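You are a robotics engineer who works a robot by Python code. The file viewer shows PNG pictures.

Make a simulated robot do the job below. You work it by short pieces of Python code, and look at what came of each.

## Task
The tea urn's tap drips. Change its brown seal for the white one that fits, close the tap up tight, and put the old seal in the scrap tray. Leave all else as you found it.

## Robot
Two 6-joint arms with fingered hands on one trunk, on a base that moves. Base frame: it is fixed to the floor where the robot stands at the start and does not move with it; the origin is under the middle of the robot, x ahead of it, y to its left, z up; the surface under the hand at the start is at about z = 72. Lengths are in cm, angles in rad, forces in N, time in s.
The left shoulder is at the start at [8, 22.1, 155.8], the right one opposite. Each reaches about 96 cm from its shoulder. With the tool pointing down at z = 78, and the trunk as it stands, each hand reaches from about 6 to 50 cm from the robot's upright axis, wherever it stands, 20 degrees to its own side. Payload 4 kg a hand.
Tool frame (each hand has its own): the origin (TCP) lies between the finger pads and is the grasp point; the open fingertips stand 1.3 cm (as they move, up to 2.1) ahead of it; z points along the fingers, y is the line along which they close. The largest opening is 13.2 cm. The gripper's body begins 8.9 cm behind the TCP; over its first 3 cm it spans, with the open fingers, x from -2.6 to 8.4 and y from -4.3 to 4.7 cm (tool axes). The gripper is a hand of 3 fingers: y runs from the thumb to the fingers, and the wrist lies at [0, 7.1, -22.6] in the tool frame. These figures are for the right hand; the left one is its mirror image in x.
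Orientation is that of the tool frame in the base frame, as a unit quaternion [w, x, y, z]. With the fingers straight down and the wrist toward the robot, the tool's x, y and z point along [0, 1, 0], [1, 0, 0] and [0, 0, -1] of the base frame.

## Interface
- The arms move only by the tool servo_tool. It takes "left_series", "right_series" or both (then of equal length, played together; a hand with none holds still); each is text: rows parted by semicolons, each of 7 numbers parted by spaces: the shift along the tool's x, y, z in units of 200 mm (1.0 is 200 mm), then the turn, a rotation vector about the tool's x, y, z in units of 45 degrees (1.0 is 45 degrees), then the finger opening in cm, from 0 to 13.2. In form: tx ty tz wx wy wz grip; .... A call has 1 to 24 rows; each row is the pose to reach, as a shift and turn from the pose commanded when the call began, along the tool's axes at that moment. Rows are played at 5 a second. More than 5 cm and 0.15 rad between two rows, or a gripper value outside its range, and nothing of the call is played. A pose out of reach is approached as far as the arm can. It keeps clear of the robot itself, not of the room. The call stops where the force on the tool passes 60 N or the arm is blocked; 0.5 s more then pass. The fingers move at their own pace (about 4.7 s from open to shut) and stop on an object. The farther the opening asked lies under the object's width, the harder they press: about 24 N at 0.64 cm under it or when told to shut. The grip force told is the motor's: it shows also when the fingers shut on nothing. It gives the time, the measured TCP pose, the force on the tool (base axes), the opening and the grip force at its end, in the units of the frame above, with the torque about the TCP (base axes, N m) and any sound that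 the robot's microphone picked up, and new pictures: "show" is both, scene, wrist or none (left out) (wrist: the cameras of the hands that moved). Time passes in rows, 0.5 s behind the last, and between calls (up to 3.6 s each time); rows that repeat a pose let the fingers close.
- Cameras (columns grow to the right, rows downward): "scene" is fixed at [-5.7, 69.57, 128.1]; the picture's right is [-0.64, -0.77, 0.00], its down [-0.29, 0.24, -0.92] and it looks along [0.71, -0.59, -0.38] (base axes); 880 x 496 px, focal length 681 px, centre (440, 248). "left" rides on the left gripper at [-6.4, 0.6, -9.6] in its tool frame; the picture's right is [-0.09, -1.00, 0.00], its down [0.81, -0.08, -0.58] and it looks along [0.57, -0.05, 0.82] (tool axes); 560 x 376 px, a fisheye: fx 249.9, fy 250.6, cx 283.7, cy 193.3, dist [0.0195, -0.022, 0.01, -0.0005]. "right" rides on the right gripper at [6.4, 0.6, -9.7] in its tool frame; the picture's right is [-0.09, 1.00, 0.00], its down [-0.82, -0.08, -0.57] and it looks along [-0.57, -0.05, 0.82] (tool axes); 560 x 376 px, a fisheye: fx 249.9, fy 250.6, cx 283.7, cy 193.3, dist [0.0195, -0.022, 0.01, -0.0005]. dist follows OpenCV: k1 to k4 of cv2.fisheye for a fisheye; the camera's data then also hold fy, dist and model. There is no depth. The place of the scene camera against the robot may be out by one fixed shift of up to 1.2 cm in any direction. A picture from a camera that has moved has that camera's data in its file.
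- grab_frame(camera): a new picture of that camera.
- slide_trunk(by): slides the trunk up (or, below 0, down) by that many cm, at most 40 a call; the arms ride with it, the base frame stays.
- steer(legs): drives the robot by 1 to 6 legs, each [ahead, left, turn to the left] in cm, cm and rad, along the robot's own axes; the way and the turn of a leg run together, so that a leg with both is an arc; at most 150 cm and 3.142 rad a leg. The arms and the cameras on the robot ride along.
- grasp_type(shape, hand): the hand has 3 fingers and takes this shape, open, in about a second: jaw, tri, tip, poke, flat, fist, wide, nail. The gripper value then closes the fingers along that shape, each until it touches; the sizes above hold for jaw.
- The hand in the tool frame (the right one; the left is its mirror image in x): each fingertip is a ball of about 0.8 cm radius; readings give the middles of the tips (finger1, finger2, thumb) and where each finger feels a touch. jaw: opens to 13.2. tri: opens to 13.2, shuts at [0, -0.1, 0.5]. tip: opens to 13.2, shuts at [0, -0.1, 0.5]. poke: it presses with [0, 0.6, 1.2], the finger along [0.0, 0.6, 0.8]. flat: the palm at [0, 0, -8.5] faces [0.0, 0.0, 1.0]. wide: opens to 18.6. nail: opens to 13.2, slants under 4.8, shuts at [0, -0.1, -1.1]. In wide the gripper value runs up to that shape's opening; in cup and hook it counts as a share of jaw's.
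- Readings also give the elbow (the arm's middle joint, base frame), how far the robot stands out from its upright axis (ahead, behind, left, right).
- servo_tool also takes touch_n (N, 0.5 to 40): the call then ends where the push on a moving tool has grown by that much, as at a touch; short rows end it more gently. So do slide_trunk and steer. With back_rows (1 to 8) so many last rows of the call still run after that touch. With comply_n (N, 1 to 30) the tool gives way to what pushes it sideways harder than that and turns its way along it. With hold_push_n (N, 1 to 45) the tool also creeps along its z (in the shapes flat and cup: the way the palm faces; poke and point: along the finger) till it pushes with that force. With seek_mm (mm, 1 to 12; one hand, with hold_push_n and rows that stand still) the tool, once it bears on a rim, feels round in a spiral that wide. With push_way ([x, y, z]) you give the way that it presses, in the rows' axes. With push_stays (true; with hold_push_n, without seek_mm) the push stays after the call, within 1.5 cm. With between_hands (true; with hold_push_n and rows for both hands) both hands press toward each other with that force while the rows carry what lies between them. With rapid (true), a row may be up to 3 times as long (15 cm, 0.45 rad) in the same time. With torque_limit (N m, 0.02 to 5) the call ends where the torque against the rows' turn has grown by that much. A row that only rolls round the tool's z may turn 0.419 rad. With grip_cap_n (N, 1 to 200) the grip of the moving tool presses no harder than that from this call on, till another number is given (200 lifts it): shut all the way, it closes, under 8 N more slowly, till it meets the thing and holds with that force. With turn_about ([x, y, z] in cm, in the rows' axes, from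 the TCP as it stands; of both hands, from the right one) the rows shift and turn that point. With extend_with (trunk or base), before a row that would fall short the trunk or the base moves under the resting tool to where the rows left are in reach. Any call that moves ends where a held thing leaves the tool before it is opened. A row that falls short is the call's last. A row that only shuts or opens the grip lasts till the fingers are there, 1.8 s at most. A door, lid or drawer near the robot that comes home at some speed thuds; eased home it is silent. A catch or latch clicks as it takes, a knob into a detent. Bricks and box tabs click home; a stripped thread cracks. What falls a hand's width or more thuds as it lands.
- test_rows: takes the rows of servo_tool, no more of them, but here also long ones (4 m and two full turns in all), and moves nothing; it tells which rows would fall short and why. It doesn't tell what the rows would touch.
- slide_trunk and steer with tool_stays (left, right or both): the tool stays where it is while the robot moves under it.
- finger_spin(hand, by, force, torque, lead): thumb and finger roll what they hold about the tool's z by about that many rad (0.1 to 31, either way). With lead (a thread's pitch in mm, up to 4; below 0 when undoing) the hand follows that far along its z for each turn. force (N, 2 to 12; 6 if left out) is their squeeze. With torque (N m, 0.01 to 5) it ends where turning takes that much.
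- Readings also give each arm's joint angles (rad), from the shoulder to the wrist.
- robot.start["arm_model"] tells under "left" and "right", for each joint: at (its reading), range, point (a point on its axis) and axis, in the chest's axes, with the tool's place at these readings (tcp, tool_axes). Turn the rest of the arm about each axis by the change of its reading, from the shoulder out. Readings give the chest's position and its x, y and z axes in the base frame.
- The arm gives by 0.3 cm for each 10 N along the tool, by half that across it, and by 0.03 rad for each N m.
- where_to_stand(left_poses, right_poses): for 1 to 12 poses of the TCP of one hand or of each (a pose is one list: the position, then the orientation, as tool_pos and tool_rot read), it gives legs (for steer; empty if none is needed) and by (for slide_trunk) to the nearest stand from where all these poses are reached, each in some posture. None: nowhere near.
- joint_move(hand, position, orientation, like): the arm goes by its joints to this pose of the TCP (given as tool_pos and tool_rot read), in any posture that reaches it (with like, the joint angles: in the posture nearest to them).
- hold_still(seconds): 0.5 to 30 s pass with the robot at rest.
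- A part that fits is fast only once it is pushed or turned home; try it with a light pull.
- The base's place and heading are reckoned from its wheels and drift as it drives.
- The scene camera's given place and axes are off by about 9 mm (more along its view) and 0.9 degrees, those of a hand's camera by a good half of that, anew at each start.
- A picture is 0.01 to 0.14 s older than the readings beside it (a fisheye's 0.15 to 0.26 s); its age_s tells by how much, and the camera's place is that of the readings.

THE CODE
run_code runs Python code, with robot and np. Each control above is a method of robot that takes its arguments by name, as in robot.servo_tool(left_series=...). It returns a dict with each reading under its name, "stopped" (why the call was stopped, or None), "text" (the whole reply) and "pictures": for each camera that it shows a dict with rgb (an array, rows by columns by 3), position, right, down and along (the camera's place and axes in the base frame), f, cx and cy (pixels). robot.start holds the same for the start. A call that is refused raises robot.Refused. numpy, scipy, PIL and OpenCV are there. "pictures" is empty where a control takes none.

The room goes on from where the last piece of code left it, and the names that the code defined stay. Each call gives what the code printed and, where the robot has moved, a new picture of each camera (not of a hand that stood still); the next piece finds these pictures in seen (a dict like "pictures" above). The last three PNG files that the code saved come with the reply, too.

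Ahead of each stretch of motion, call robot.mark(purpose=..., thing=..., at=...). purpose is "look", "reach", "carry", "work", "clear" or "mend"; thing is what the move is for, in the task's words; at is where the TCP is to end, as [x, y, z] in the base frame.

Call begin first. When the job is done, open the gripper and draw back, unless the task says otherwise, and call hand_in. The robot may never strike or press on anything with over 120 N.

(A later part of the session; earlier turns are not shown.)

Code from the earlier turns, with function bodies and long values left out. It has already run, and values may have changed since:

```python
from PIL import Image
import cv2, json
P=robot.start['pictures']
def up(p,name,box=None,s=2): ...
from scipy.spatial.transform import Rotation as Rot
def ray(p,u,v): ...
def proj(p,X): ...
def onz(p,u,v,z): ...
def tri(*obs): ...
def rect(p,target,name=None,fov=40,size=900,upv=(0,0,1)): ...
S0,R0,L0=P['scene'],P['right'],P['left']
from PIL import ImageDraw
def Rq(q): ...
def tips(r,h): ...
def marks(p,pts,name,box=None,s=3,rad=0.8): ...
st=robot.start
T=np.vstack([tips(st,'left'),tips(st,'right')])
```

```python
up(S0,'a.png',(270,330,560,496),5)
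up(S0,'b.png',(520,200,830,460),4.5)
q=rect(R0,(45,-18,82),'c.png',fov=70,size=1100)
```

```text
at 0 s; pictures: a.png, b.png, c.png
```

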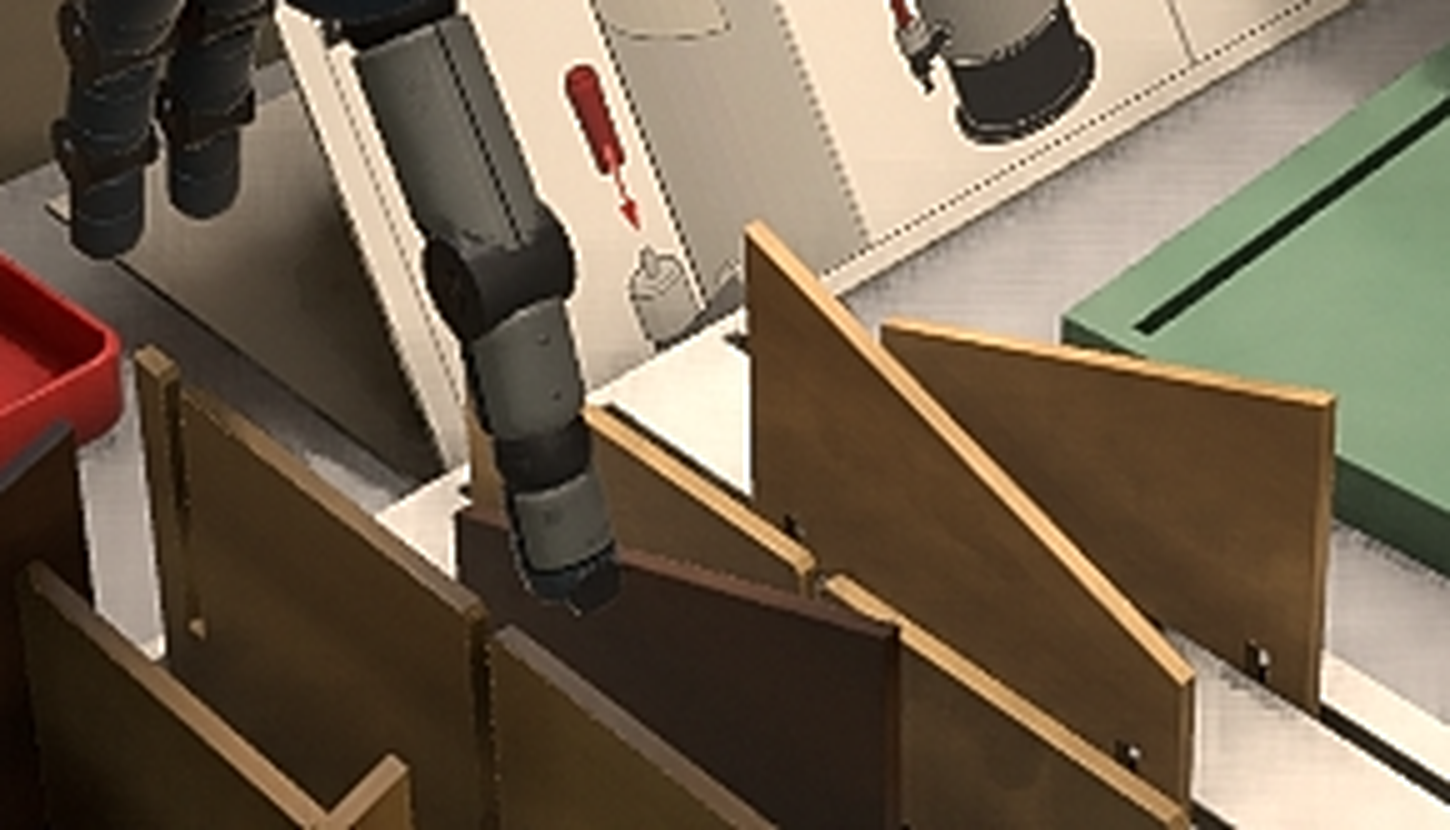

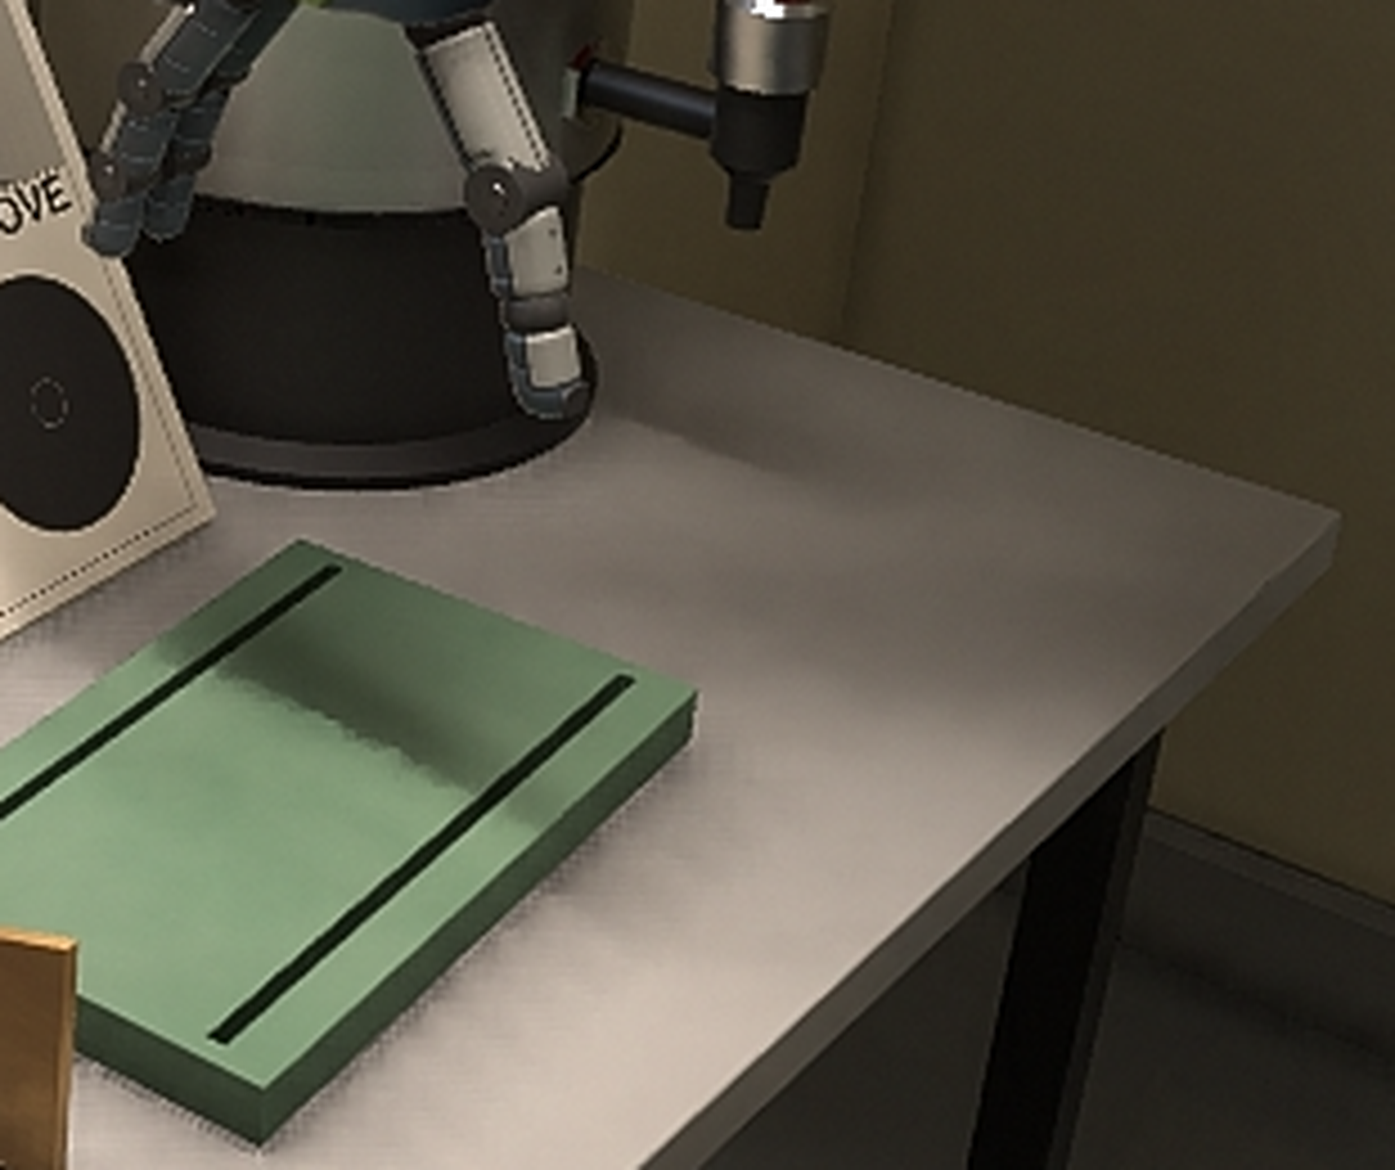

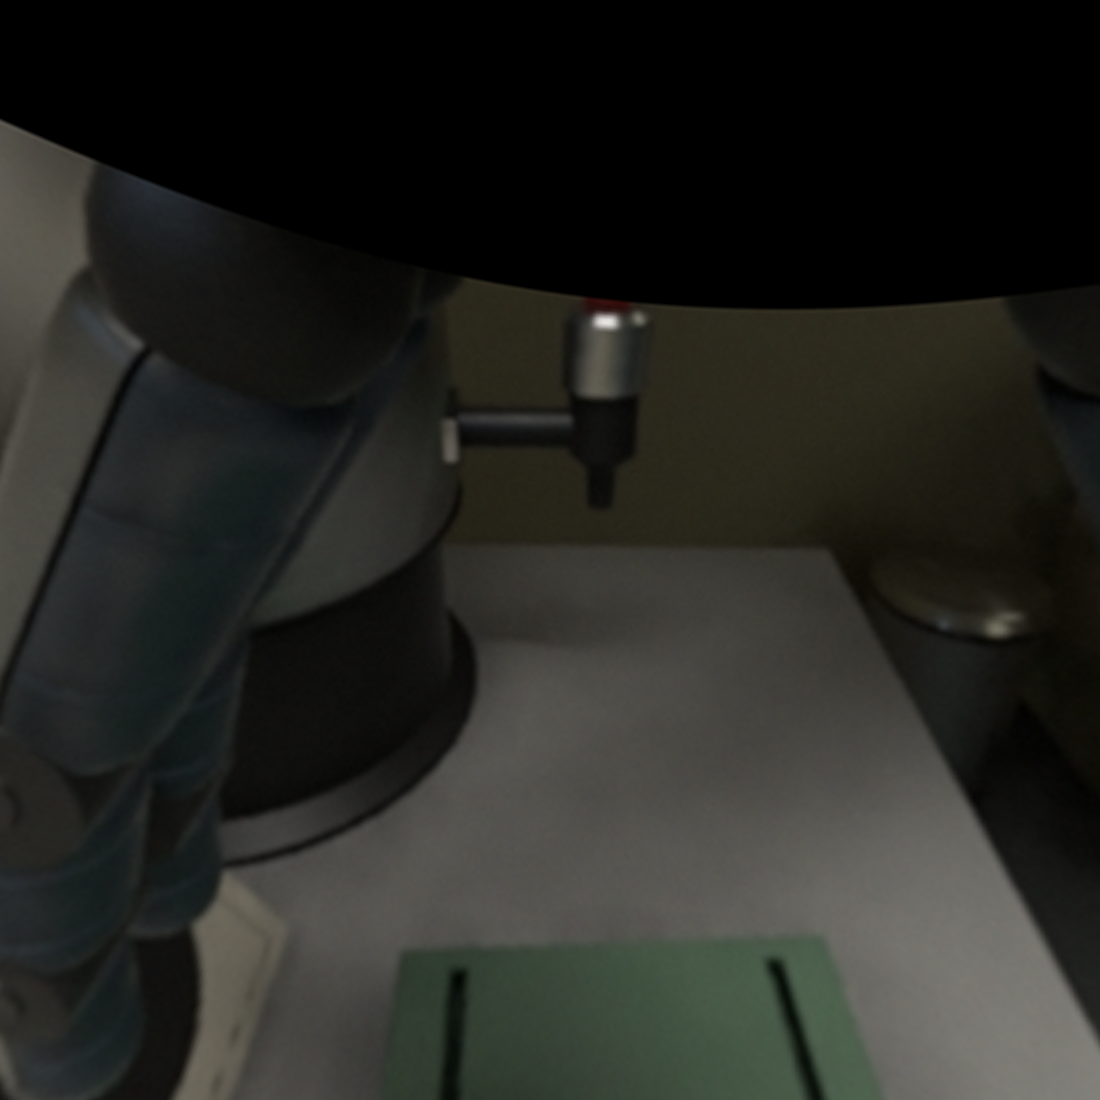

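```python
from scipy.optimize import least_squares
COR={'scene':np.zeros(6),'right':np.zeros(6),'left':np.zeros(6)}
def cc(p,cam,c=None):
    c=COR[cam] if c is None else c
    A=np.stack([p['right'],p['down'],p['along']],1).astype(float)
    U,_,V=np.linalg.svd(A); A=U@V
    B=A@Rot.from_rotvec(c[3:]).as_matrix()
    q=dict(p); q['position']=np.array(p['position'])+A@c[:3]; q['right'],q['down'],q['along']=B.T
    return q
OBS=[]  # (cam, pic, landmark or fixed point, u, v, sigma)
ZP={}
def cp(x,y,box,s): return (box[0]+x/s-.5, box[1]+y/s-.5)
def ob(cam,p,lm,uv,sg=1.): OBS.append((cam,p,lm,uv[0],uv[1],sg))
ba=(270,330);bb=(520,200)
ob('scene',S0,T[1],cp(105,221,ba,5),2);ob('scene',S0,T[0],cp(204,183,ba,5),2);ob('scene',S0,T[2],cp(572,567,ba,5),2)
ob('scene',S0,T[3],cp(108,230,bb,4.5),1.5);ob('scene',S0,T[4],cp(165,213,bb,4.5),1.5);ob('scene',S0,T[5],cp(548,388,bb,4.5),1.5)
z=(0,0)
ob('right',R0,T[3],cp(936,306,z,2.2),3);ob('right',R0,T[4],cp(920,394,z,2.2),3);ob('right',R0,T[5],cp(319,401,z,2.2),3)
ob('left',L0,T[0],cp(319,328,z,2.2),3);ob('left',L0,T[1],cp(333,409,z,2.2),3);ob('left',L0,T[2],cp(924,420,z,2.2),3)
def fromq(q,p,x,y):
    o,d=ray(q,x,y); return proj(p,o+d*10)
for n,s_,r_ in [('g1',(696,692),(825,937)),('g2',(301,539),(402,953)),('tc',(1339,514),(830,549)),('sheet',(216,517),(289,931)),('spout',(743,224),(599,504)),('s1',(627,678),(774,960)),('s2',(334,567),(459,970))]:
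    ob('scene',S0,n,cp(*s_,bb,4.5),.8); ob('right',R0,n,fromq(q,R0,*r_),.8)
# left: top corner of the slotted board, slot corners
ob('scene',S0,'b1',cp(148,352,ba,5),1.5); ob('left',L0,'b1',cp(427,368,z,2.5),1.5)
ob('scene',S0,'b2',cp(478,606,ba,5),1.5); ob('left',L0,'b2',cp(864,374,z,2.5),1.5)
ob('scene',S0,'b3',cp(466,510,ba,5),1.5); ob('left',L0,'b3',cp(630,175,z,2.5),1.5)
ob('scene',S0,'b4',cp(893,628,ba,5),1.5); ob('left',L0,'b4',cp(1158,260,z,2.5),1.5)
ob('scene',S0,'b5',cp(806,561,ba,5),1.5); ob('left',L0,'b5',cp(865,38,z,2.5),1.5)
ZP={'tc':(72,.5),'sheet':(72.2,.5)}
LM={}
def BA(verbose=True):
    global LM
    names=sorted({o[2] for o in OBS if isinstance(o[2],str)})
    for n in names:
        if n not in LM: LM[n]=tri(*[(cc(o[1],o[0]),o[3],o[4]) for o in OBS if isinstance(o[2],str) and o[2]==n])[0]
    cams=list(COR)
    x0=np.concatenate([COR[c] for c in cams]+[LM[n] for n in names])
    def f(x):
        C={c:x[6*i:6*i+6] for i,c in enumerate(cams)}; L={n:x[18+3*i:21+3*i] for i,n in enumerate(names)}
        r=[];cache={}
        for cam,p,lm,u,v,sg in OBS:
            if id(p) not in cache: cache[id(p)]=cc(p,cam,C[cam])
            r+=list((proj(cache[id(p)],L[lm] if isinstance(lm,str) else lm)-[u,v])/sg)
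        r+=list(C['scene']/np.array([1.2,1.2,1.5,.02,.02,.02]))
        for c in('left','right'): r+=list(C[c]/np.array([.35,.35,.5,.009,.009,.009]))
        for n,(zz,sg) in ZP.items(): r.append((L[n][2]-zz)/sg)
        return np.array(r)
    s=least_squares(f,x0,loss='soft_l1',f_scale=2)
    cov=np.linalg.inv(s.jac.T@s.jac); sd=np.sqrt(np.diag(cov))
    for i,c in enumerate(cams): COR[c]=s.x[6*i:6*i+6]
    for i,n in enumerate(names): LM[n]=s.x[18+3*i:21+3*i]
    if verbose:
        for i,c in enumerate(cams): print(c,COR[c][:3],np.degrees(COR[c][3:]),'+-',sd[6*i:6*i+3],np.degrees(sd[6*i+3:6*i+6]))
        for i,n in enumerate(names): print(n,LM[n],sd[18+3*i:21+3*i])
        r=s.fun[:2*len(OBS)].reshape(-1,2)
        print('rms',np.sqrt((r**2).mean()),[(o[0],o[2],e) for o,e in zip(OBS,r) if np.abs(e).max()>2])
BA()
S=cc(S0,'scene');Rr=cc(R0,'right');Lc=cc(L0,'left')
sp=LM['spout']
def atxy(p,u,v,xy):
    o,d=ray(p,u,v); t=((np.array(xy[:2])-o[:2])@d[:2])/(d[:2]@d[:2]); return o+t*d
bc=(630,140)
for n,(x,y) in dict(htop=(543,172),hl=(481,200),hr=(601,200),hbl=(458,455),hbr=(553,465),btl=(398,480),btr=(603,490),bbl=(381,610),bbr=(585,625),bodyl=(385,740),bodyr=(543,750)).items():
    print(n,atxy(S,*cp(x,y,bc,8),sp))
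print('red tray', onz(Lc,57,85,74.5),onz(Lc,113,66,74.5),onz(Lc,83,169,74.5), onz(S,257,374,74.5),onz(S,294,398,74.5),onz(S,178,410,74.5))
print('seals',onz(Lc,184,277,75),onz(Lc,219,281,75))
```

```text
scene [ 0.26  1.42 -1.48] [-1.77  0.01  0.04] +- [0.48 0.57 0.42] [0.4  0.32 0.3 ]
right [ 0.1   0.46 -0.11] [-0.52 -0.03  0.06] +- [0.16 0.13 0.16] [0.38 0.42 0.38]
left [-0.15  0.13 -0.18] [-0.03 -0.07  0.05] +- [0.16 0.13 0.15] [0.48 0.47 0.41]
b1 [48.2  43.87 82.81] [0.19 0.13 0.24]
b2 [36.86 43.08 83.01] [0.14 0.13 0.19]
b3 [43.3  39.25 79.27] [0.16 0.13 0.28]
b4 [30.25 38.34 84.23] [0.17 0.14 0.18]
b5 [37.36 34.63 79.22] [0.15 0.15 0.25]
g1 [34.42 -7.45 74.24] [0.17 0.25 0.23]
g2 [48.72 -5.56 74.09] [0.21 0.3  0.33]
s1 [36.27 -6.44 74.25] [0.16 0.24 0.24]
s2 [46.74 -5.1  74.09] [0.19 0.28 0.31]
sheet [53.62 -7.11 72.25] [0.27 0.34 0.35]
spout [ 43.13 -21.63  83.29] [0.22 0.48 0.28]
tc [ 27.69 -38.41  72.23] [0.27 0.61 0.32]
rms 0.24104098908905436 []
htop [ 43.3  -21.54  97.67]
hl [ 44.17 -21.05  97.02]
hr [ 42.35 -22.05  97.25]
hbl [ 43.92 -21.19  92.  ]
hbr [ 42.42 -22.02  92.02]
btl [ 44.79 -20.69  91.36]
btr [ 41.57 -22.45  91.65]
bbl [ 44.75 -20.71  88.69]
bbr [ 41.5  -22.49  88.91]
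bodyl [ 44.37 -20.93  86.02]
bodyr [ 41.83 -22.32  86.26]
red tray [67.4  39.88 74.5 ] [58.13 38.93 74.5 ] [66.21 51.25 74.5 ] [67.27 40.42 74.5 ] [59.35 39.19 74.5 ] [66.4  51.43 74.5 ]
seals [54.21 69.96 75.  ] [48.4  69.83 75.  ]
at 0 s; pictures: none, as the robot has not moved
```

```python
def avg(cam,n=6):
    ps=[robot.grab_frame(camera=cam)['pictures'][cam] for i in range(n)]
    p=dict(ps[-1]); p['rgb']=np.clip(np.mean([a['rgb'].astype(float) for a in ps],0)+.5,0,255).astype(np.uint8); return p
r=robot.grab_frame(camera='scene'); print(r['text'], r.keys())
Sa=cc(r['pictures']['scene'],'scene')
print(np.abs(Sa['rgb'].astype(int)-S0['rgb']).mean())
# urn base circle
pts=[onz(S,*cp(x,y,bb,4.5),72.2) for x,y in [(205,476),(280,488),(360,490),(450,482),(520,463),(575,432),(597,395)]]
pts+=[onz(Rr,*fromq(q,R0,x,y),72.2) for x,y in [(225,865),(300,850),(380,812),(440,762),(470,715)]]
pts=np.array(pts)
s=least_squares(lambda x:np.hypot(pts[:,0]-x[0],pts[:,1]-x[1])-x[2],[60,-20,11]);print(s.x,s.fun)
UC=s.x[:2]
print('flange',atxy(S,*cp(140,635,bc,8),sp[:2]+(UC-sp[:2])/np.linalg.norm(UC-sp[:2])*7.3))
print('table edge',onz(S,*cp(640,1168,bb,4.5),72.2), onz(Lc,378,288,72.2),onz(Lc,430,163,72.2))
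print('sheet bottom',onz(S,*cp(850,292,ba,5),72.2))
up(Sa,'a.png',(480,10,720,230),5)
up(Sa,'b.png',(400,165,560,290),9)
rect(Rr,onz(Rr,530,180,90),'c.png',fov=45,size=900)
```

```text
taken dict_keys(['stopped', 'text', 'taken', 'pictures'])
0.8491767473118279
[ 60.55 -20.34  11.56] [ 0.43  0.35  0.14  0.06  0.01  0.06  0.04 -0.41 -0.22 -0.18 -0.15 -0.13]
flange [ 50.23 -21.21  86.38]
table edge [24.19 10.55 72.2 ] [19.95 74.48 72.2 ] [21.82 48.07 72.2 ]
sheet bottom [51.6  21.56 72.2 ]
at 0 s; pictures: a.png, b.png, c.png
```

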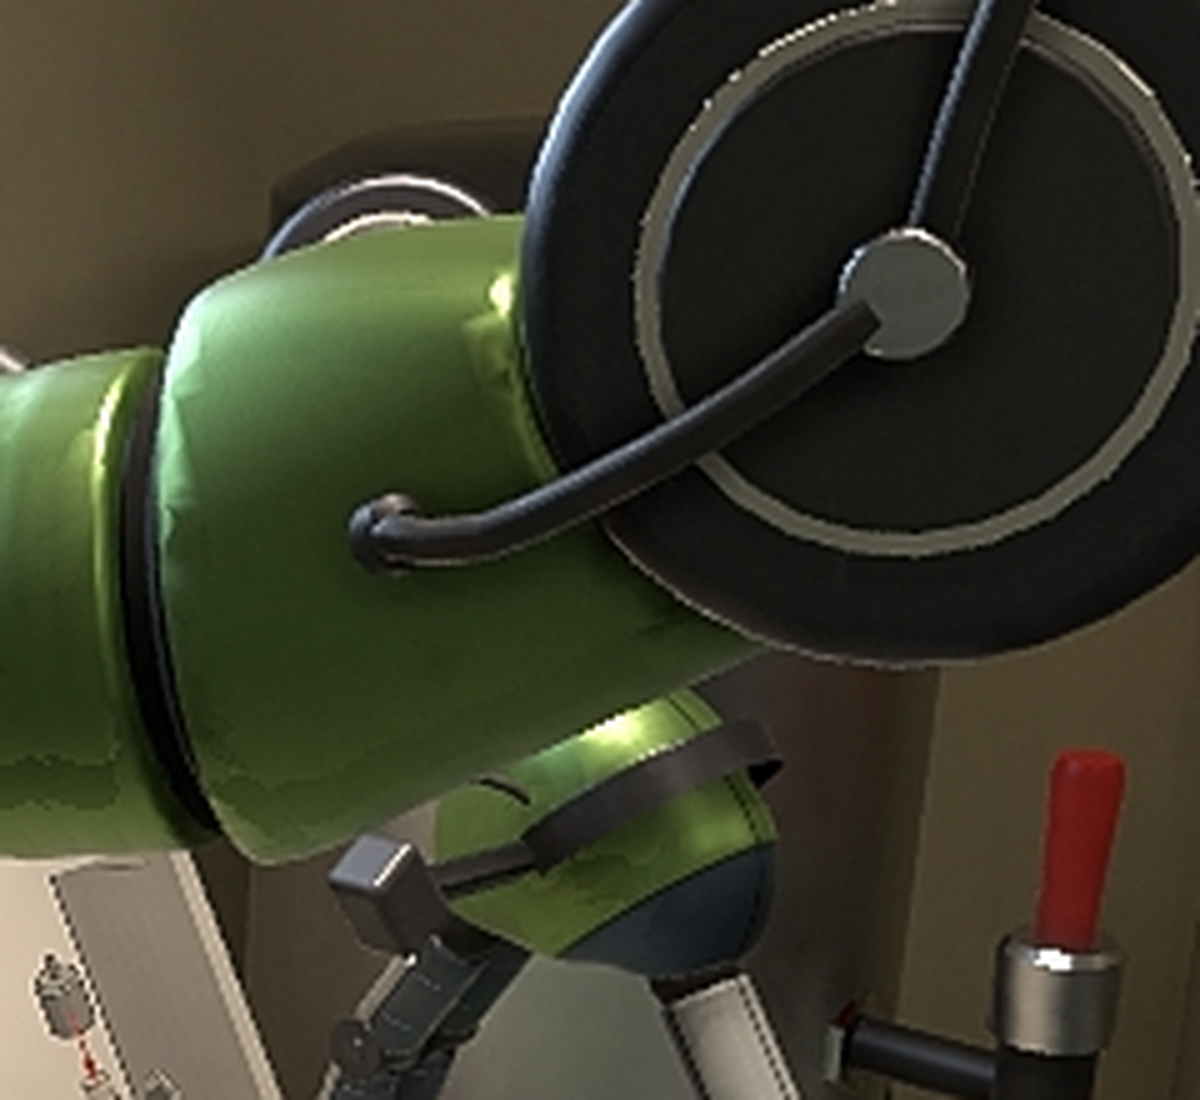

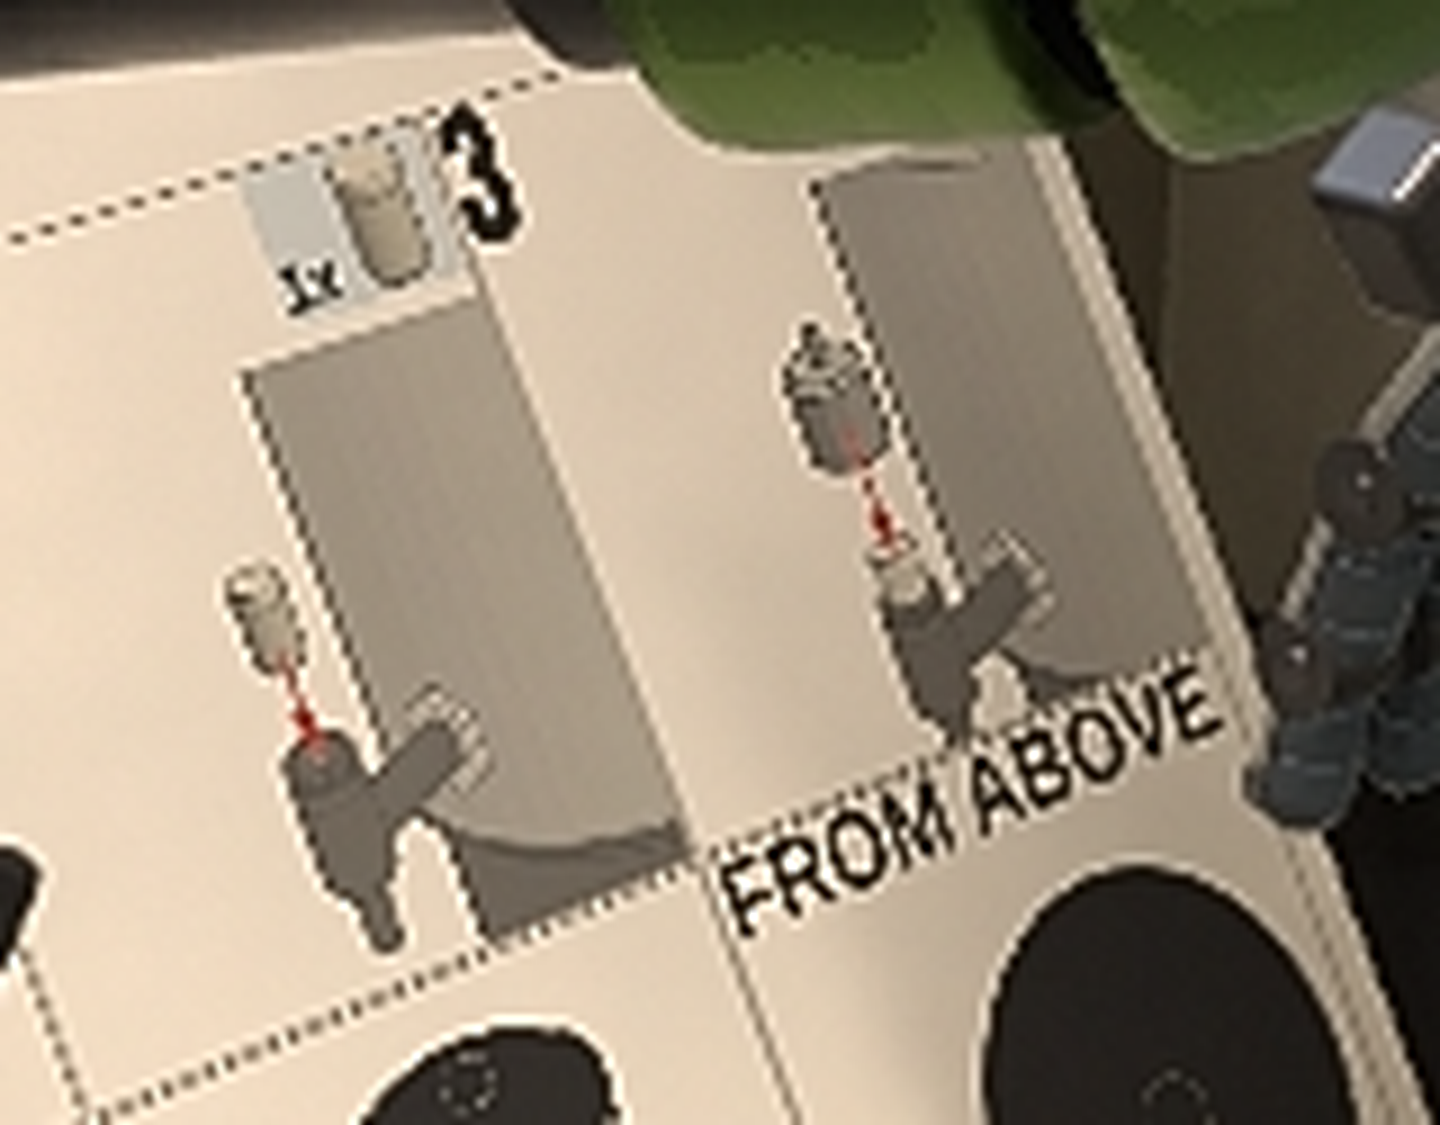

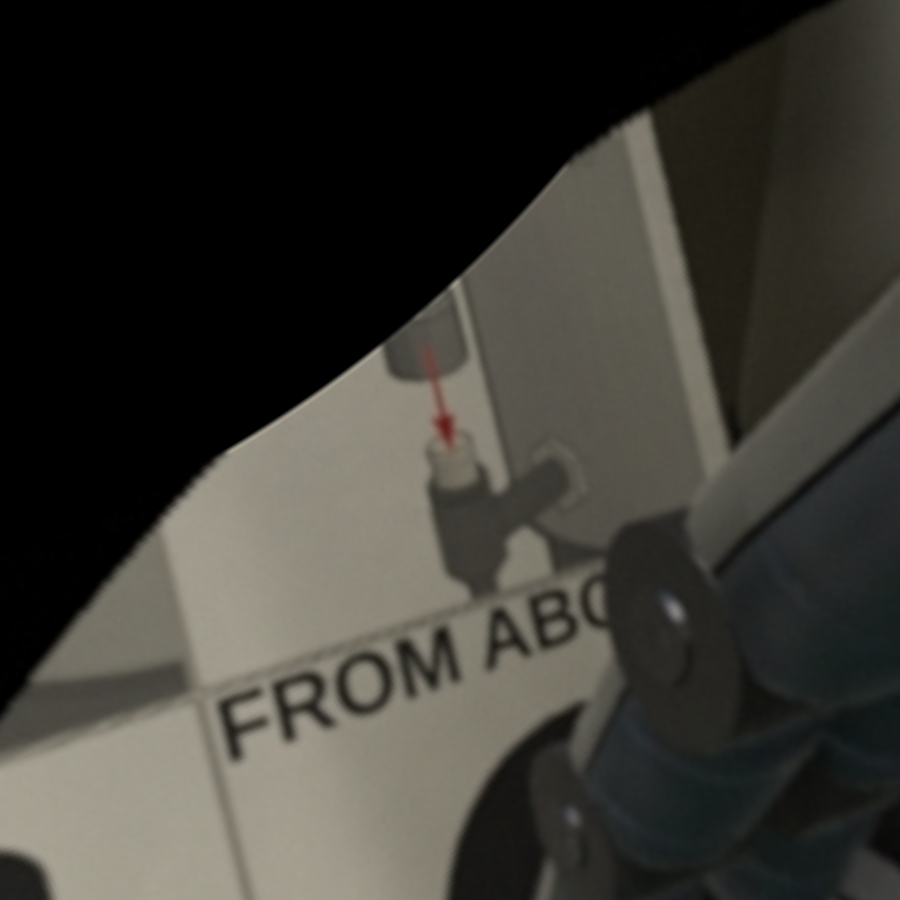

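```python
side=np.array([0.8,0.6])
print('urn top',atxy(S,*cp(275,185,(480,10),5),UC+10.3*side),'wall',atxy(S,*cp(248,900,(480,10),5),UC+10.*side),atxy(S,*cp(938,700,(480,10),5),UC-10.*side))
AM=st['arm_model']
CH0=np.array(st['chest position']); CA0=np.array(st['chest axes']).T
def fk(h,qj,dz=0.,full=False):
    m=AM[h]; R=np.eye(3); t=np.zeros(3); pts=[];axs=[]
    for i in range(7):
        p=np.array(m['point'][i]); a=np.array(m['axis'][i])
        pts.append(R@p+t); axs.append(R@a)
        if i==2: continue
        Ri=Rot.from_rotvec(a/np.linalg.norm(a)*(qj[i]-m['at'][i])).as_matrix()
        t=t+R@(p-Ri@p); R=R@Ri
    c=CH0+[0,0,dz]
    pos=c+CA0@(R@np.array(m['tcp'])+t); Rt=CA0@R@np.array(m['tool_axes']).T
    if full: return pos,Rt,[c+CA0@p for p in pts],[CA0@a for a in axs]
    return pos,Rt
def Rpsi(deg,tilt=0.):
    a=np.radians(deg); y=np.array([np.cos(a),np.sin(a),0]); zz=np.array([0,0,-1.])
    return np.stack([np.cross(y,zz),y,zz],1)@Rot.from_rotvec([0,np.radians(tilt),0]).as_matrix()
idx=[0,1,3,4,5,6]
def ik(h,pos,R,q0,dz=0.):
    def f(x):
        qq=np.zeros(7); qq[idx]=x; p,Rt=fk(h,qq,dz)
        return np.r_[p-pos,30*Rot.from_matrix(Rt@R.T).as_rotvec()]
    s=least_squares(f,np.array(q0)[idx],method='lm'); qq=np.zeros(7); qq[idx]=s.x
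    rg=np.array(AM[h]['range']); mg=np.minimum(qq-rg[:,0],rg[:,1]-qq)[idx].min()
    return qq,np.abs(s.fun).max(),mg
print(fk('right',st['right_joint angles'])[0],fk('left',st['left_joint angles'])[0])
qq=np.array(st['right_joint angles'])
for ps in range(20,200,15):
    qq,e,mg=ik('right',np.array([43.15,-21.6,90.6]),Rpsi(ps),qq); _,_,pt,ax=fk('right',qq,0,True)
    print(ps,qq,round(e,2),round(mg,2),pt[5],ax[5],pt[3])
print('left')
for nm,pos,pss,dzs in [('tap',(43.15,-21.6,91),(-90,-120),(0,-10)),('scrap',(62.5,45,77),(-90,-120),(0,-10,-15,-20)),('seal',(54.2,70,75.5),(-90,-110),(-15,-20,-25,-30)),('seal2',(48.4,70,75.5),(-90,-110),(-15,-20,-25))]:
  for ps in pss:
    for dz in dzs:
        qq=np.array(st['left_joint angles'])
        for a in np.linspace(.2,1,5):
            qq,e,mg=ik('left',np.array(st['left_tool_pos'])*(1-a)+a*np.array(pos),Rpsi(ps*a),qq,dz*a)
        print(nm,ps,dz,qq,round(e,2),round(mg,2))
```

```text
urn top [ 69.66 -13.36 112.16] wall [ 69.34 -13.61  88.  ] [ 51.75 -26.82  96.62]
[41.13  3.89 89.48] [40.31 43.26 87.14]
20 [-0.07  0.12  0.    1.4  -0.22 -2.18 -0.34] 0.0 -0.17 [ 49.8  -19.18 113.16] [ 0.08 -0.97  0.22] [ 15.96 -21.51 118.99]
35 [-0.11  0.1   0.    1.42 -0.37 -2.12 -0.6 ] 0.0 -0.11 [ 48.94 -17.54 113.16] [ 0.12 -0.92  0.36] [ 15.21 -21.26 118.84]
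50 [-0.15  0.07  0.    1.46 -0.5  -2.03 -0.83] 0.0 -0.02 [ 47.7  -16.18 113.16] [ 0.15 -0.87  0.48] [ 14.09 -21.16 118.64]
65 [-0.18  0.03  0.    1.5  -0.59 -1.91 -1.05] 0.0 0.09 [ 46.14 -15.19 113.16] [ 0.17 -0.81  0.56] [ 12.67 -21.21 118.43]
80 [-0.2  -0.02  0.    1.55 -0.66 -1.78 -1.25] 0.0 0.23 [ 44.38 -14.64 113.16] [ 0.18 -0.77  0.61] [ 11.03 -21.43 118.25]
95 [-0.21 -0.06  0.    1.6  -0.69 -1.63 -1.45] 0.0 0.38 [ 42.53 -14.56 113.16] [ 0.19 -0.75  0.64] [  9.26 -21.78 118.14]
110 [-0.21 -0.11  0.    1.65 -0.7  -1.46 -1.65] 0.0 0.55 [ 40.73 -14.96 113.16] [ 0.18 -0.75  0.64] [  7.45 -22.17 118.12]
125 [-0.2  -0.16  0.    1.69 -0.66 -1.28 -1.87] 0.0 0.73 [ 39.09 -15.81 113.16] [ 0.18 -0.77  0.61] [  5.72 -22.51 118.18]
140 [-0.17 -0.2   0.    1.73 -0.58 -1.11 -2.13] 0.0 0.83 [ 37.73 -17.06 113.16] [ 0.16 -0.82  0.55] [  4.18 -22.7  118.31]
155 [-0.12 -0.23  0.    1.76 -0.43 -0.95 -2.44] 0.0 0.56 [ 36.74 -18.62 113.16] [ 0.13 -0.9   0.42] [  2.98 -22.66 118.44]
170 [-0.06 -0.25  0.    1.78 -0.2  -0.85 -2.83] 0.0 0.17 [ 36.18 -20.38 113.16] [ 0.07 -0.98  0.2 ] [  2.26 -22.41 118.54]
185 [ 0.01 -0.25  0.    1.78  0.08 -0.83 -3.27] 0.0 -0.26 [ 36.1  -22.22 113.16] [-0.01 -1.   -0.08] [  2.12 -22.04 118.56]
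left
tap -90 0 [-0.96  0.87  0.    0.21 -0.38 -1.63 -0.52] 1.21 0.18
tap -90 -10 [-0.96  0.74  0.    0.73 -0.42 -2.04 -0.69] 0.0 -0.03
tap -120 0 [-1.    0.85  0.    0.21 -0.61 -1.45 -0.89] 0.23 0.18
tap -120 -10 [-1.    0.62  0.    0.95 -0.64 -1.87 -1.19] 0.0 0.14
scrap -90 0 [ 0.3   0.67  0.    0.21 -0.95 -0.8  -1.2 ] 4.57 0.18
scrap -90 -10 [ 0.28  0.78  0.    0.21 -0.85 -0.95 -1.35] 0.65 0.18
scrap -90 -15 [ 0.28  0.62  0.    0.67 -0.73 -1.18 -1.6 ] 0.0 0.63
scrap -90 -20 [ 0.28  0.56  0.    0.94 -0.69 -1.33 -1.74] 0.0 0.68
scrap -120 0 [ 0.33  0.65  0.    0.21 -1.08 -0.47 -1.52] 3.63 0.18
scrap -120 -10 [ 0.32  0.58  0.    0.58 -0.7  -0.73 -1.99] 0.0 0.54
scrap -120 -15 [ 0.32  0.48  0.    0.91 -0.57 -0.92 -2.17] 0.0 0.83
scrap -120 -20 [ 0.32  0.45  0.    1.12 -0.51 -1.07 -2.28] 0.0 0.73
seal -90 -15 [ 0.73  0.86  0.    0.21 -0.82 -0.7  -1.75] 1.41 0.18
seal -90 -20 [ 0.72  0.92  0.    0.21 -0.76 -0.78 -1.84] 0.12 0.18
seal -90 -25 [ 0.72  0.74  0.    0.71 -0.6  -1.03 -2.09] 0.0 0.67
seal -90 -30 [ 0.72  0.71  0.    0.92 -0.55 -1.18 -2.2 ] 0.0 0.8
seal -110 -15 [ 0.76  0.85  0.    0.21 -0.66 -0.48 -2.17] 0.83 0.18
seal -110 -20 [ 0.75  0.75  0.    0.55 -0.46 -0.71 -2.41] 0.0 0.51
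seal -110 -25 [ 0.75  0.67  0.    0.84 -0.38 -0.91 -2.53] 0.0 0.47
seal -110 -30 [ 0.75  0.65  0.    1.02 -0.34 -1.06 -2.6 ] 0.0 0.4
seal2 -90 -15 [ 0.79  0.72  0.    0.44 -0.72 -0.76 -1.93] 0.0 0.4
seal2 -90 -20 [ 0.79  0.6   0.    0.82 -0.58 -0.97 -2.14] 0.0 0.79
seal2 -90 -25 [ 0.79  0.56  0.    1.03 -0.53 -1.12 -2.24] 0.0 0.76
seal2 -110 -15 [ 0.83  0.62  0.    0.63 -0.43 -0.63 -2.48] 0.0 0.53
seal2 -110 -20 [ 0.83  0.54  0.    0.92 -0.34 -0.83 -2.6 ] 0.0 0.41
seal2 -110 -25 [ 0.83  0.52  0.    1.11 -0.3  -0.99 -2.66] 0.0 0.34
at 0 s; pictures: none, as the robot has not moved
```

```python
from scipy.spatial.transform import Slerp
from math import comb
last=dict(st)
def pose(h): return np.array(last[h+'_tool_pos'],float),Rq(last[h+'_tool_rot'])
def psi(R): return np.degrees(np.arctan2(R[1,1],R[0,1]))
def ease(n):
    t=np.arange(1,n+1)/n; return .35*t+.65*(3*t**2-2*t**3)
def bez(P,s):
    n=len(P)-1; return sum(comb(n,i)*s**i*(1-s)**(n-i)*np.array(P[i],float) for i in range(n+1))
def path(h,ctrl,R1,g0,g1,n,start=None,rs=(0,1),gs=(0,1)):
    p0,R0_=start or pose(h); sl=Slerp([0,1],Rot.from_matrix([R0_,R1])); out=[]
    for s in ease(n):
        a=np.clip((s-rs[0])/(rs[1]-rs[0]),0,1); b=np.clip((s-gs[0])/(gs[1]-gs[0]),0,1)
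        out.append((bez([p0]+list(ctrl),s),sl(a).as_matrix(),g0+(g1-g0)*b))
    return out
def rows(h,W,start=None):
    p0,R0_=start or pose(h)
    return '; '.join(' '.join('%.5f'%v for v in np.r_[R0_.T@(p-p0)/20,Rot.from_matrix(R0_.T@R).as_rotvec()/(np.pi/4)])+' %.2f'%g for p,R,g in W)
def spheres(h,p,R,g):
    s=[(1.2,g/2+.8,.5,1),(-1.2,g/2+.8,.5,1),(0,-g/2-.8,.5,1),(1.5,3+g/4,-4,1.5),(-1.5,3+g/4,-4,1.5),(0,-3-g/4,-4,1.5),(0,0,-11.5,4.6),(0,2,-14.5,4.6),(6.6,.6,-10.3,2.3),(-4,1,-11.5,2.2),(0,4.5,-19.5,3.8),(0,7.1,-22.6,4.8)]
    s=np.array(s,float)
    if h=='left': s[:,0]*=-1
    return p+s[:,:3]@R.T,s[:,3]
def dcyl(C,r,c,rad,ztop):
    a=np.hypot(C[:,0]-c[0],C[:,1]-c[1])-rad; b=C[:,2]-ztop
    return np.where((a>0)&(b>0),np.hypot(a,b),np.maximum(a,b))-r
def clear(h,W,ztap=97.7):
    for p,R,g in W:
        C,r=spheres(h,p,R,g); a=dcyl(C,r,UC,10.4,113.3); b=dcyl(C,r,TAP,1.1,ztap)
        print(p,round(psi(R)),round(g,1),'urn %.1f (%d) tap %.1f (%d)'%(a.min(),a.argmin(),b.min(),b.argmin()))
def rep(r,hs=('left','right')):
    global last
    last={**last,**r}
    print('t',r.get('clock'),'stopped:',r['stopped'],'chest',r.get('chest position'))
    for h in hs:
        p,R=pose(h); print(h,p,'psi %.1f'%psi(R),'z',np.round(R[:,2]*100,1),'F',r.get(h+'_wrist_force'),'M',r.get(h+'_moment'),'w',r.get(h+'_gripper_width'),'g',r.get(h+'_grip_force'),r.get(h+'_fingertips'))
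    ex={k:v for k,v in r.items() if k not in st and k!='pictures'}
    if ex: print(ex)
TAP=np.array([43.15,-21.6])
W=path('right',[(39,0,102),(39.5,-15,103),(43.15,-21.6,101.5)],Rpsi(78),13.2,6.5,16,rs=(0,.9))
clear('right',W)
print(robot.test_rows(right_series=rows('right',W))['text'])
clear('right',[(np.array([*TAP,90.6]),Rpsi(a),6) for a in (65,70,75,80,90,170)])
print(robot.test_rows(right_series=rows('right',[W[7],W[-1]]+[(np.array([*TAP,90.6]),Rpsi(a),6) for a in (78,100,120,140,150,160,165,170,174)]))['text'])
```

```text
[41.24  3.65 90.46] 3 13.0 urn 12.0 (11) tap 18.5 (9)
[40.97  3.   91.92] 6 12.7 urn 12.0 (11) tap 18.3 (9)
[40.67  2.03 93.6 ] 11 12.4 urn 12.0 (11) tap 18.0 (9)
[40.38  0.7  95.35] 16 11.9 urn 12.1 (11) tap 17.7 (9)
[40.14 -1.   97.03] 23 11.5 urn 11.5 (9) tap 17.3 (9)
[39.99 -3.04 98.53] 29 10.9 urn 10.2 (9) tap 15.6 (2)
[39.94 -5.34 99.77] 36 10.4 urn 8.8 (9) tap 13.0 (2)
[ 40.01  -7.82 100.73] 43 9.8 urn 7.3 (9) tap 10.4 (2)
[ 40.21 -10.35 101.41] 50 9.3 urn 5.9 (9) tap 8.0 (2)
[ 40.53 -12.81 101.82] 57 8.8 urn 4.7 (9) tap 5.9 (2)
[ 40.94 -15.09 102.  ] 64 8.2 urn 3.6 (9) tap 4.3 (2)
[ 41.42 -17.09 102.02] 70 7.8 urn 2.7 (9) tap 3.4 (2)
[ 41.92 -18.75 101.93] 76 7.3 urn 2.0 (9) tap 3.1 (2)
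[ 42.41 -20.06 101.78] 78 7.0 urn 1.4 (9) tap 3.1 (2)
[ 42.84 -21.   101.62] 78 6.7 urn 1.0 (9) tap 3.3 (2)
[ 43.15 -21.6  101.5 ] 78 6.5 urn 0.7 (9) tap 3.4 (2)
right hand would fall short: row 1, 2, 3, 4, 5, 6, 7, 8, 9, 10, 11, 12, 13, 14, 15, 16 (row 1: joint 5 at its end (1 is at the shoulder); short by 0.9 cm and 0.035 rad; no clear posture reaches the last pose from here; it does with the base 7.1 cm ahead and 7.1 to the left; it does with the tool turned by [0.262, -0.052, 0.0] rad about the base axes; with extend_with the robot looks for a place from which the rows are in reach)
right fingertips at the last pose, as now bent (base frame): [[43.4, -14.3, 101.0], [45.7, -14.8, 101.0], [41.4, -29.1, 101.1]]
[ 43.15 -21.6   90.6 ] 65 6 urn 0.1 (11) tap -0.2 (6)
[ 43.15 -21.6   90.6 ] 70 6 urn 0.7 (11) tap -0.2 (6)
[ 43.15 -21.6   90.6 ] 75 6 urn 0.7 (9) tap -0.2 (6)
[ 43.15 -21.6   90.6 ] 80 6 urn 0.7 (9) tap -0.2 (6)
[ 43.15 -21.6   90.6 ] 90 6 urn 0.8 (9) tap -0.2 (6)
[ 43.15 -21.6   90.6 ] 170 6 urn 1.2 (5) tap -0.2 (6)
right hand would fall short: row 1, 2, 3, 4, 5, 6, 7, 8, 9, 10, 11 (row 1: joint 5 at its end (1 is at the shoulder); short by 16.2 cm and 0.733 rad; another posture of the arm reaches the last pose; with extend_with the robot looks for a place from which the rows are in reach)
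right fingertips at the last pose, as now bent (base frame): [[35.5, -22.2, 90.1], [35.8, -19.8, 90.1], [50.5, -22.5, 90.2]]
at 0 s; pictures: scene
```

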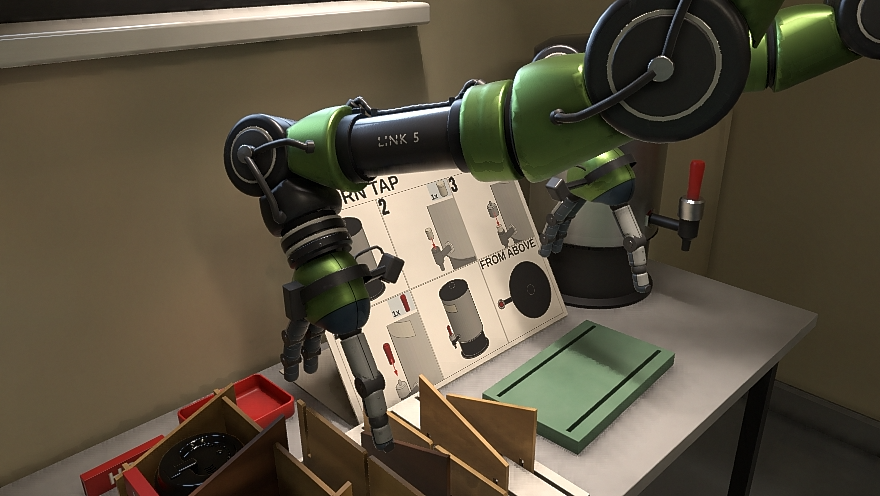

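```python
def jchk(h,W,dz=None,pr=True):
    qq=np.array(last[h+'_joint angles']); 
    if dz is None: dz=last['chest position'][2]-CH0[2]
    o=[]
    for p,R,g in W:
        qq,e,mg=ik(h,p,R,qq,dz); o.append((round(e,1),round(mg,2)))
    if pr: print(qq,[f'{a}/{b}' for a,b in o])
    return o
ax_=(UC-TAP)/np.linalg.norm(UC-TAP)
pre=np.r_[TAP-6.5*ax_,92.5]
W=path('right',[(39,-3,89.2),(33,-19,92.5),pre],Rpsi(90),13.2,8.5,16,rs=(0,.95))
clear('right',W); jchk('right',W)
print(robot.test_rows(right_series=rows('right',W))['text'])
W2=[(np.array([*TAP,90.6]),Rpsi(a),6) for a in (75,100,120,140,160,165,170,174)]
print(robot.test_rows(right_series=rows('right',W+W2))['text'])
```

```text
[41.23  3.39 89.37] 3 13.1 urn 11.8 (11) tap 18.0 (9)
[40.87  2.39 89.39] 7 12.9 urn 11.5 (11) tap 17.1 (9)
[40.38  1.   89.46] 12 12.6 urn 11.2 (11) tap 15.9 (9)
[39.77 -0.77 89.61] 18 12.3 urn 10.7 (11) tap 14.4 (9)
[39.05 -2.89 89.83] 25 12.0 urn 10.2 (11) tap 12.7 (9)
[38.27 -5.29 90.12] 32 11.6 urn 9.6 (11) tap 10.9 (9)
[37.49 -7.87 90.48] 40 11.2 urn 9.2 (11) tap 9.1 (9)
[ 36.76 -10.51  90.87] 47 10.8 urn 9.0 (11) tap 7.4 (9)
[ 36.17 -13.06  91.27] 55 10.5 urn 8.7 (9) tap 6.2 (9)
[ 35.75 -15.4   91.64] 63 10.1 urn 8.6 (9) tap 5.3 (9)
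[ 35.54 -17.44  91.95] 70 9.7 urn 8.5 (9) tap 4.8 (9)
[ 35.53 -19.09  92.19] 77 9.4 urn 8.3 (9) tap 4.6 (6)
[ 35.72 -20.35  92.36] 83 9.1 urn 8.1 (9) tap 4.3 (6)
[ 36.02 -21.22  92.45] 88 8.8 urn 7.9 (9) tap 4.1 (6)
[ 36.37 -21.77  92.49] 90 8.6 urn 7.6 (9) tap 3.9 (6)
[ 36.67 -22.07  92.5 ] 90 8.5 urn 7.3 (9) tap 3.7 (6)
[-0.24 -0.22  0.    1.81 -0.69 -1.74 -1.39] ['0.0/-0.01', '0.0/-0.04', '0.0/-0.08', '0.0/-0.12', '0.0/-0.16', '0.0/-0.19', '0.0/-0.2', '0.0/-0.18', '0.0/-0.14', '0.0/-0.07', '0.0/0.0', '0.0/0.08', '0.0/0.16', '0.0/0.23', '0.0/0.26', '0.0/0.27']
right hand would fall short: row 2, 3, 4, 5, 6, 7, 8, 9, 10, 11, 12, 13, 14, 15, 16 (row 2: joint 5 at its end (1 is at the shoulder); short by 1.2 cm and 0.07 rad; another posture of the arm reaches the last pose; with extend_with the robot looks for a place from which the rows are in reach)
right fingertips at the last pose, as now bent (base frame): [[35.3, -14.8, 92.0], [37.7, -14.8, 92.0], [36.5, -29.7, 92.1]]
right hand would fall short: row 2, 3, 4, 5, 6, 7, 8, 9, 10, 11, 12, 13, 14, 15, 16, 17, 18, 19, 20, 21, 22, 23, 24 (row 2: joint 5 at its end (1 is at the shoulder); short by 1.2 cm and 0.07 rad; another posture of the arm reaches the last pose; with extend_with the robot looks for a place from which the rows are in reach)
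right fingertips at the last pose, as now bent (base frame): [[35.5, -22.2, 90.1], [35.8, -19.8, 90.1], [50.5, -22.5, 90.2]]
at 0 s; pictures: scene
```

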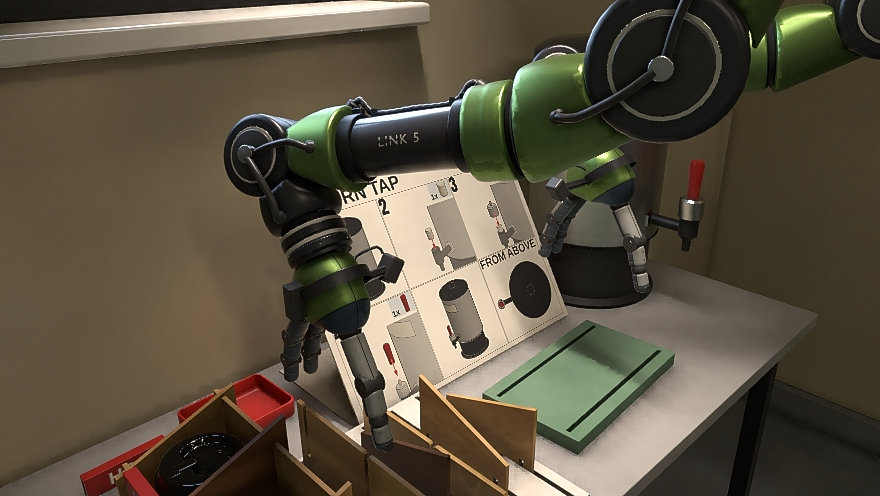

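```python
pre=np.r_[TAP-6.0*ax_,95.5]
W=path('right',[(39.5,-3,90),(34,-18,95),pre],Rpsi(90,-24),13.2,9,16,rs=(0,.95))
o=jchk('right',W)
t=robot.test_rows(right_series=rows('right',W))['text']; print(t)
if 'fall short' not in t:
    robot.mark(purpose='reach',thing="tap's bonnet",at=pre.tolist())
    r=robot.servo_tool(right_series=rows('right',W)); rep(r); print(r['text'])
    R1=avg('right',4); up(R1,'a.png',None,2.5)
```

```text
[-0.34 -0.45  0.    2.01 -0.79 -1.48 -1.03] ['0.0/-0.01', '0.0/-0.04', '0.0/-0.07', '0.0/-0.11', '0.0/-0.14', '0.0/-0.16', '0.0/-0.16', '0.0/-0.13', '0.0/-0.06', '0.0/0.02', '0.0/0.12', '0.0/0.24', '0.0/0.35', '0.0/0.46', '0.0/0.51', '0.0/0.52']
right hand would fall short: row 2, 3, 4, 5, 6, 7, 8, 9, 10, 11, 12, 13, 14, 15, 16 (row 2: joint 5 at its end (1 is at the shoulder); short by 1.2 cm and 0.07 rad; another posture of the arm reaches the last pose; with extend_with the robot looks for a place from which the rows are in reach)
right fingertips at the last pose, as now bent (base frame): [[36.1, -14.8, 94.6], [38.3, -14.8, 95.6], [37.2, -29.7, 95.2]]
at 0 s; pictures: scene
```

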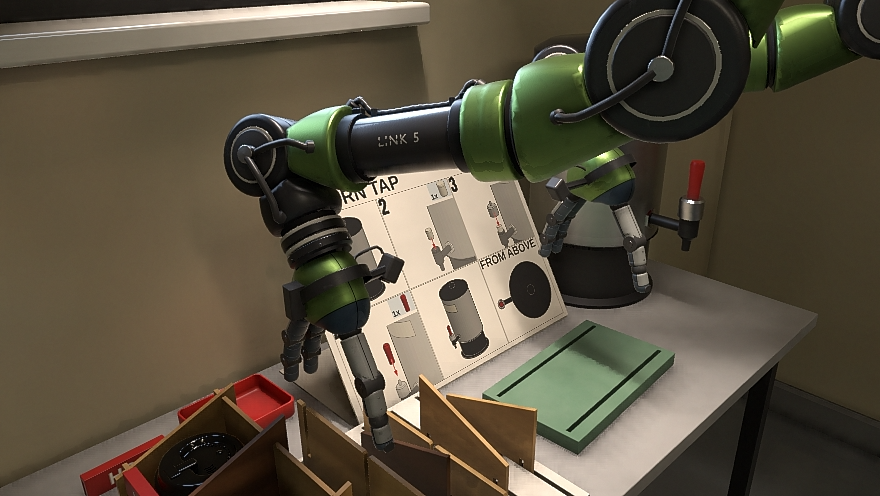

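```python
def jpath(h,p1,R1_,g0,g1,n,bow=(0,0,0),guess=None):
    p0,R0_=pose(h); dz=last['chest position'][2]-CH0[2]
    q0,_,_=ik(h,p0,R0_,last[h+'_joint angles'],dz); qq=q0
    for p,R,g in path(h,[p1],R1_,g0,g1,8): qq,e,mg=ik(h,p,R,qq,dz)
    out=[]
    for s in ease(n):
        p,R=fk(h,q0+(qq-q0)*s,dz); U,_,V=np.linalg.svd(R)
        out.append((p+4*s*(1-s)*np.array(bow),U@V,g0+(g1-g0)*s))
    return out
W=jpath('right',pre,Rpsi(90,-24),13.2,9,16,bow=(-3,0,0))
clear('right',W);o=jchk('right',W)
t=robot.test_rows(right_series=rows('right',W))['text']; print(t)
```

```text
[41.44  3.4  88.97] 2 13.1 urn 11.7 (11) tap 17.8 (9)
[41.42  2.47 88.46] 4 12.9 urn 11.5 (11) tap 16.7 (9)
[41.38  1.26 87.95] 8 12.7 urn 11.2 (11) tap 15.4 (9)
[41.32 -0.2  87.54] 13 12.4 urn 11.1 (11) tap 13.8 (9)
[41.2  -1.88 87.3 ] 19 12.1 urn 11.2 (11) tap 12.2 (9)
[41.   -3.73 87.3 ] 25 11.8 urn 11.0 (4) tap 10.5 (9)
[40.72 -5.72 87.55] 33 11.4 urn 10.6 (4) tap 8.8 (9)
[40.34 -7.81 88.03] 42 11.1 urn 10.2 (1) tap 7.4 (9)
[39.89 -9.96 88.74] 51 10.8 urn 9.9 (1) tap 6.3 (9)
[ 39.39 -12.13  89.62] 60 10.4 urn 9.8 (1) tap 5.7 (9)
[ 38.88 -14.26  90.64] 68 10.1 urn 9.9 (1) tap 4.5 (2)
[ 38.39 -16.3   91.74] 74 9.8 urn 10.0 (1) tap 3.9 (2)
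[ 37.96 -18.17  92.86] 80 9.5 urn 10.2 (1) tap 4.1 (2)
[ 37.61 -19.81  93.92] 84 9.3 urn 10.5 (1) tap 4.8 (2)
[ 37.34 -21.12  94.83] 88 9.1 urn 10.8 (1) tap 5.1 (1)
[ 37.17 -22.03  95.5 ] 90 9.0 urn 11.0 (1) tap 4.7 (1)
[-0.34 -0.45  0.    2.01 -0.79 -1.48 -1.03] ['0.0/0.03', '0.0/0.05', '0.0/0.07', '0.0/0.1', '0.0/0.14', '0.0/0.18', '0.0/0.22', '0.0/0.26', '0.0/0.31', '0.0/0.35', '0.0/0.39', '0.0/0.42', '0.0/0.46', '0.0/0.49', '0.0/0.51', '0.0/0.52']
every row is in reach
right fingertips at the last pose, as now bent (base frame): [[36.1, -14.8, 94.6], [38.3, -14.8, 95.6], [37.2, -29.7, 95.2]]
at 0 s; pictures: scene
```

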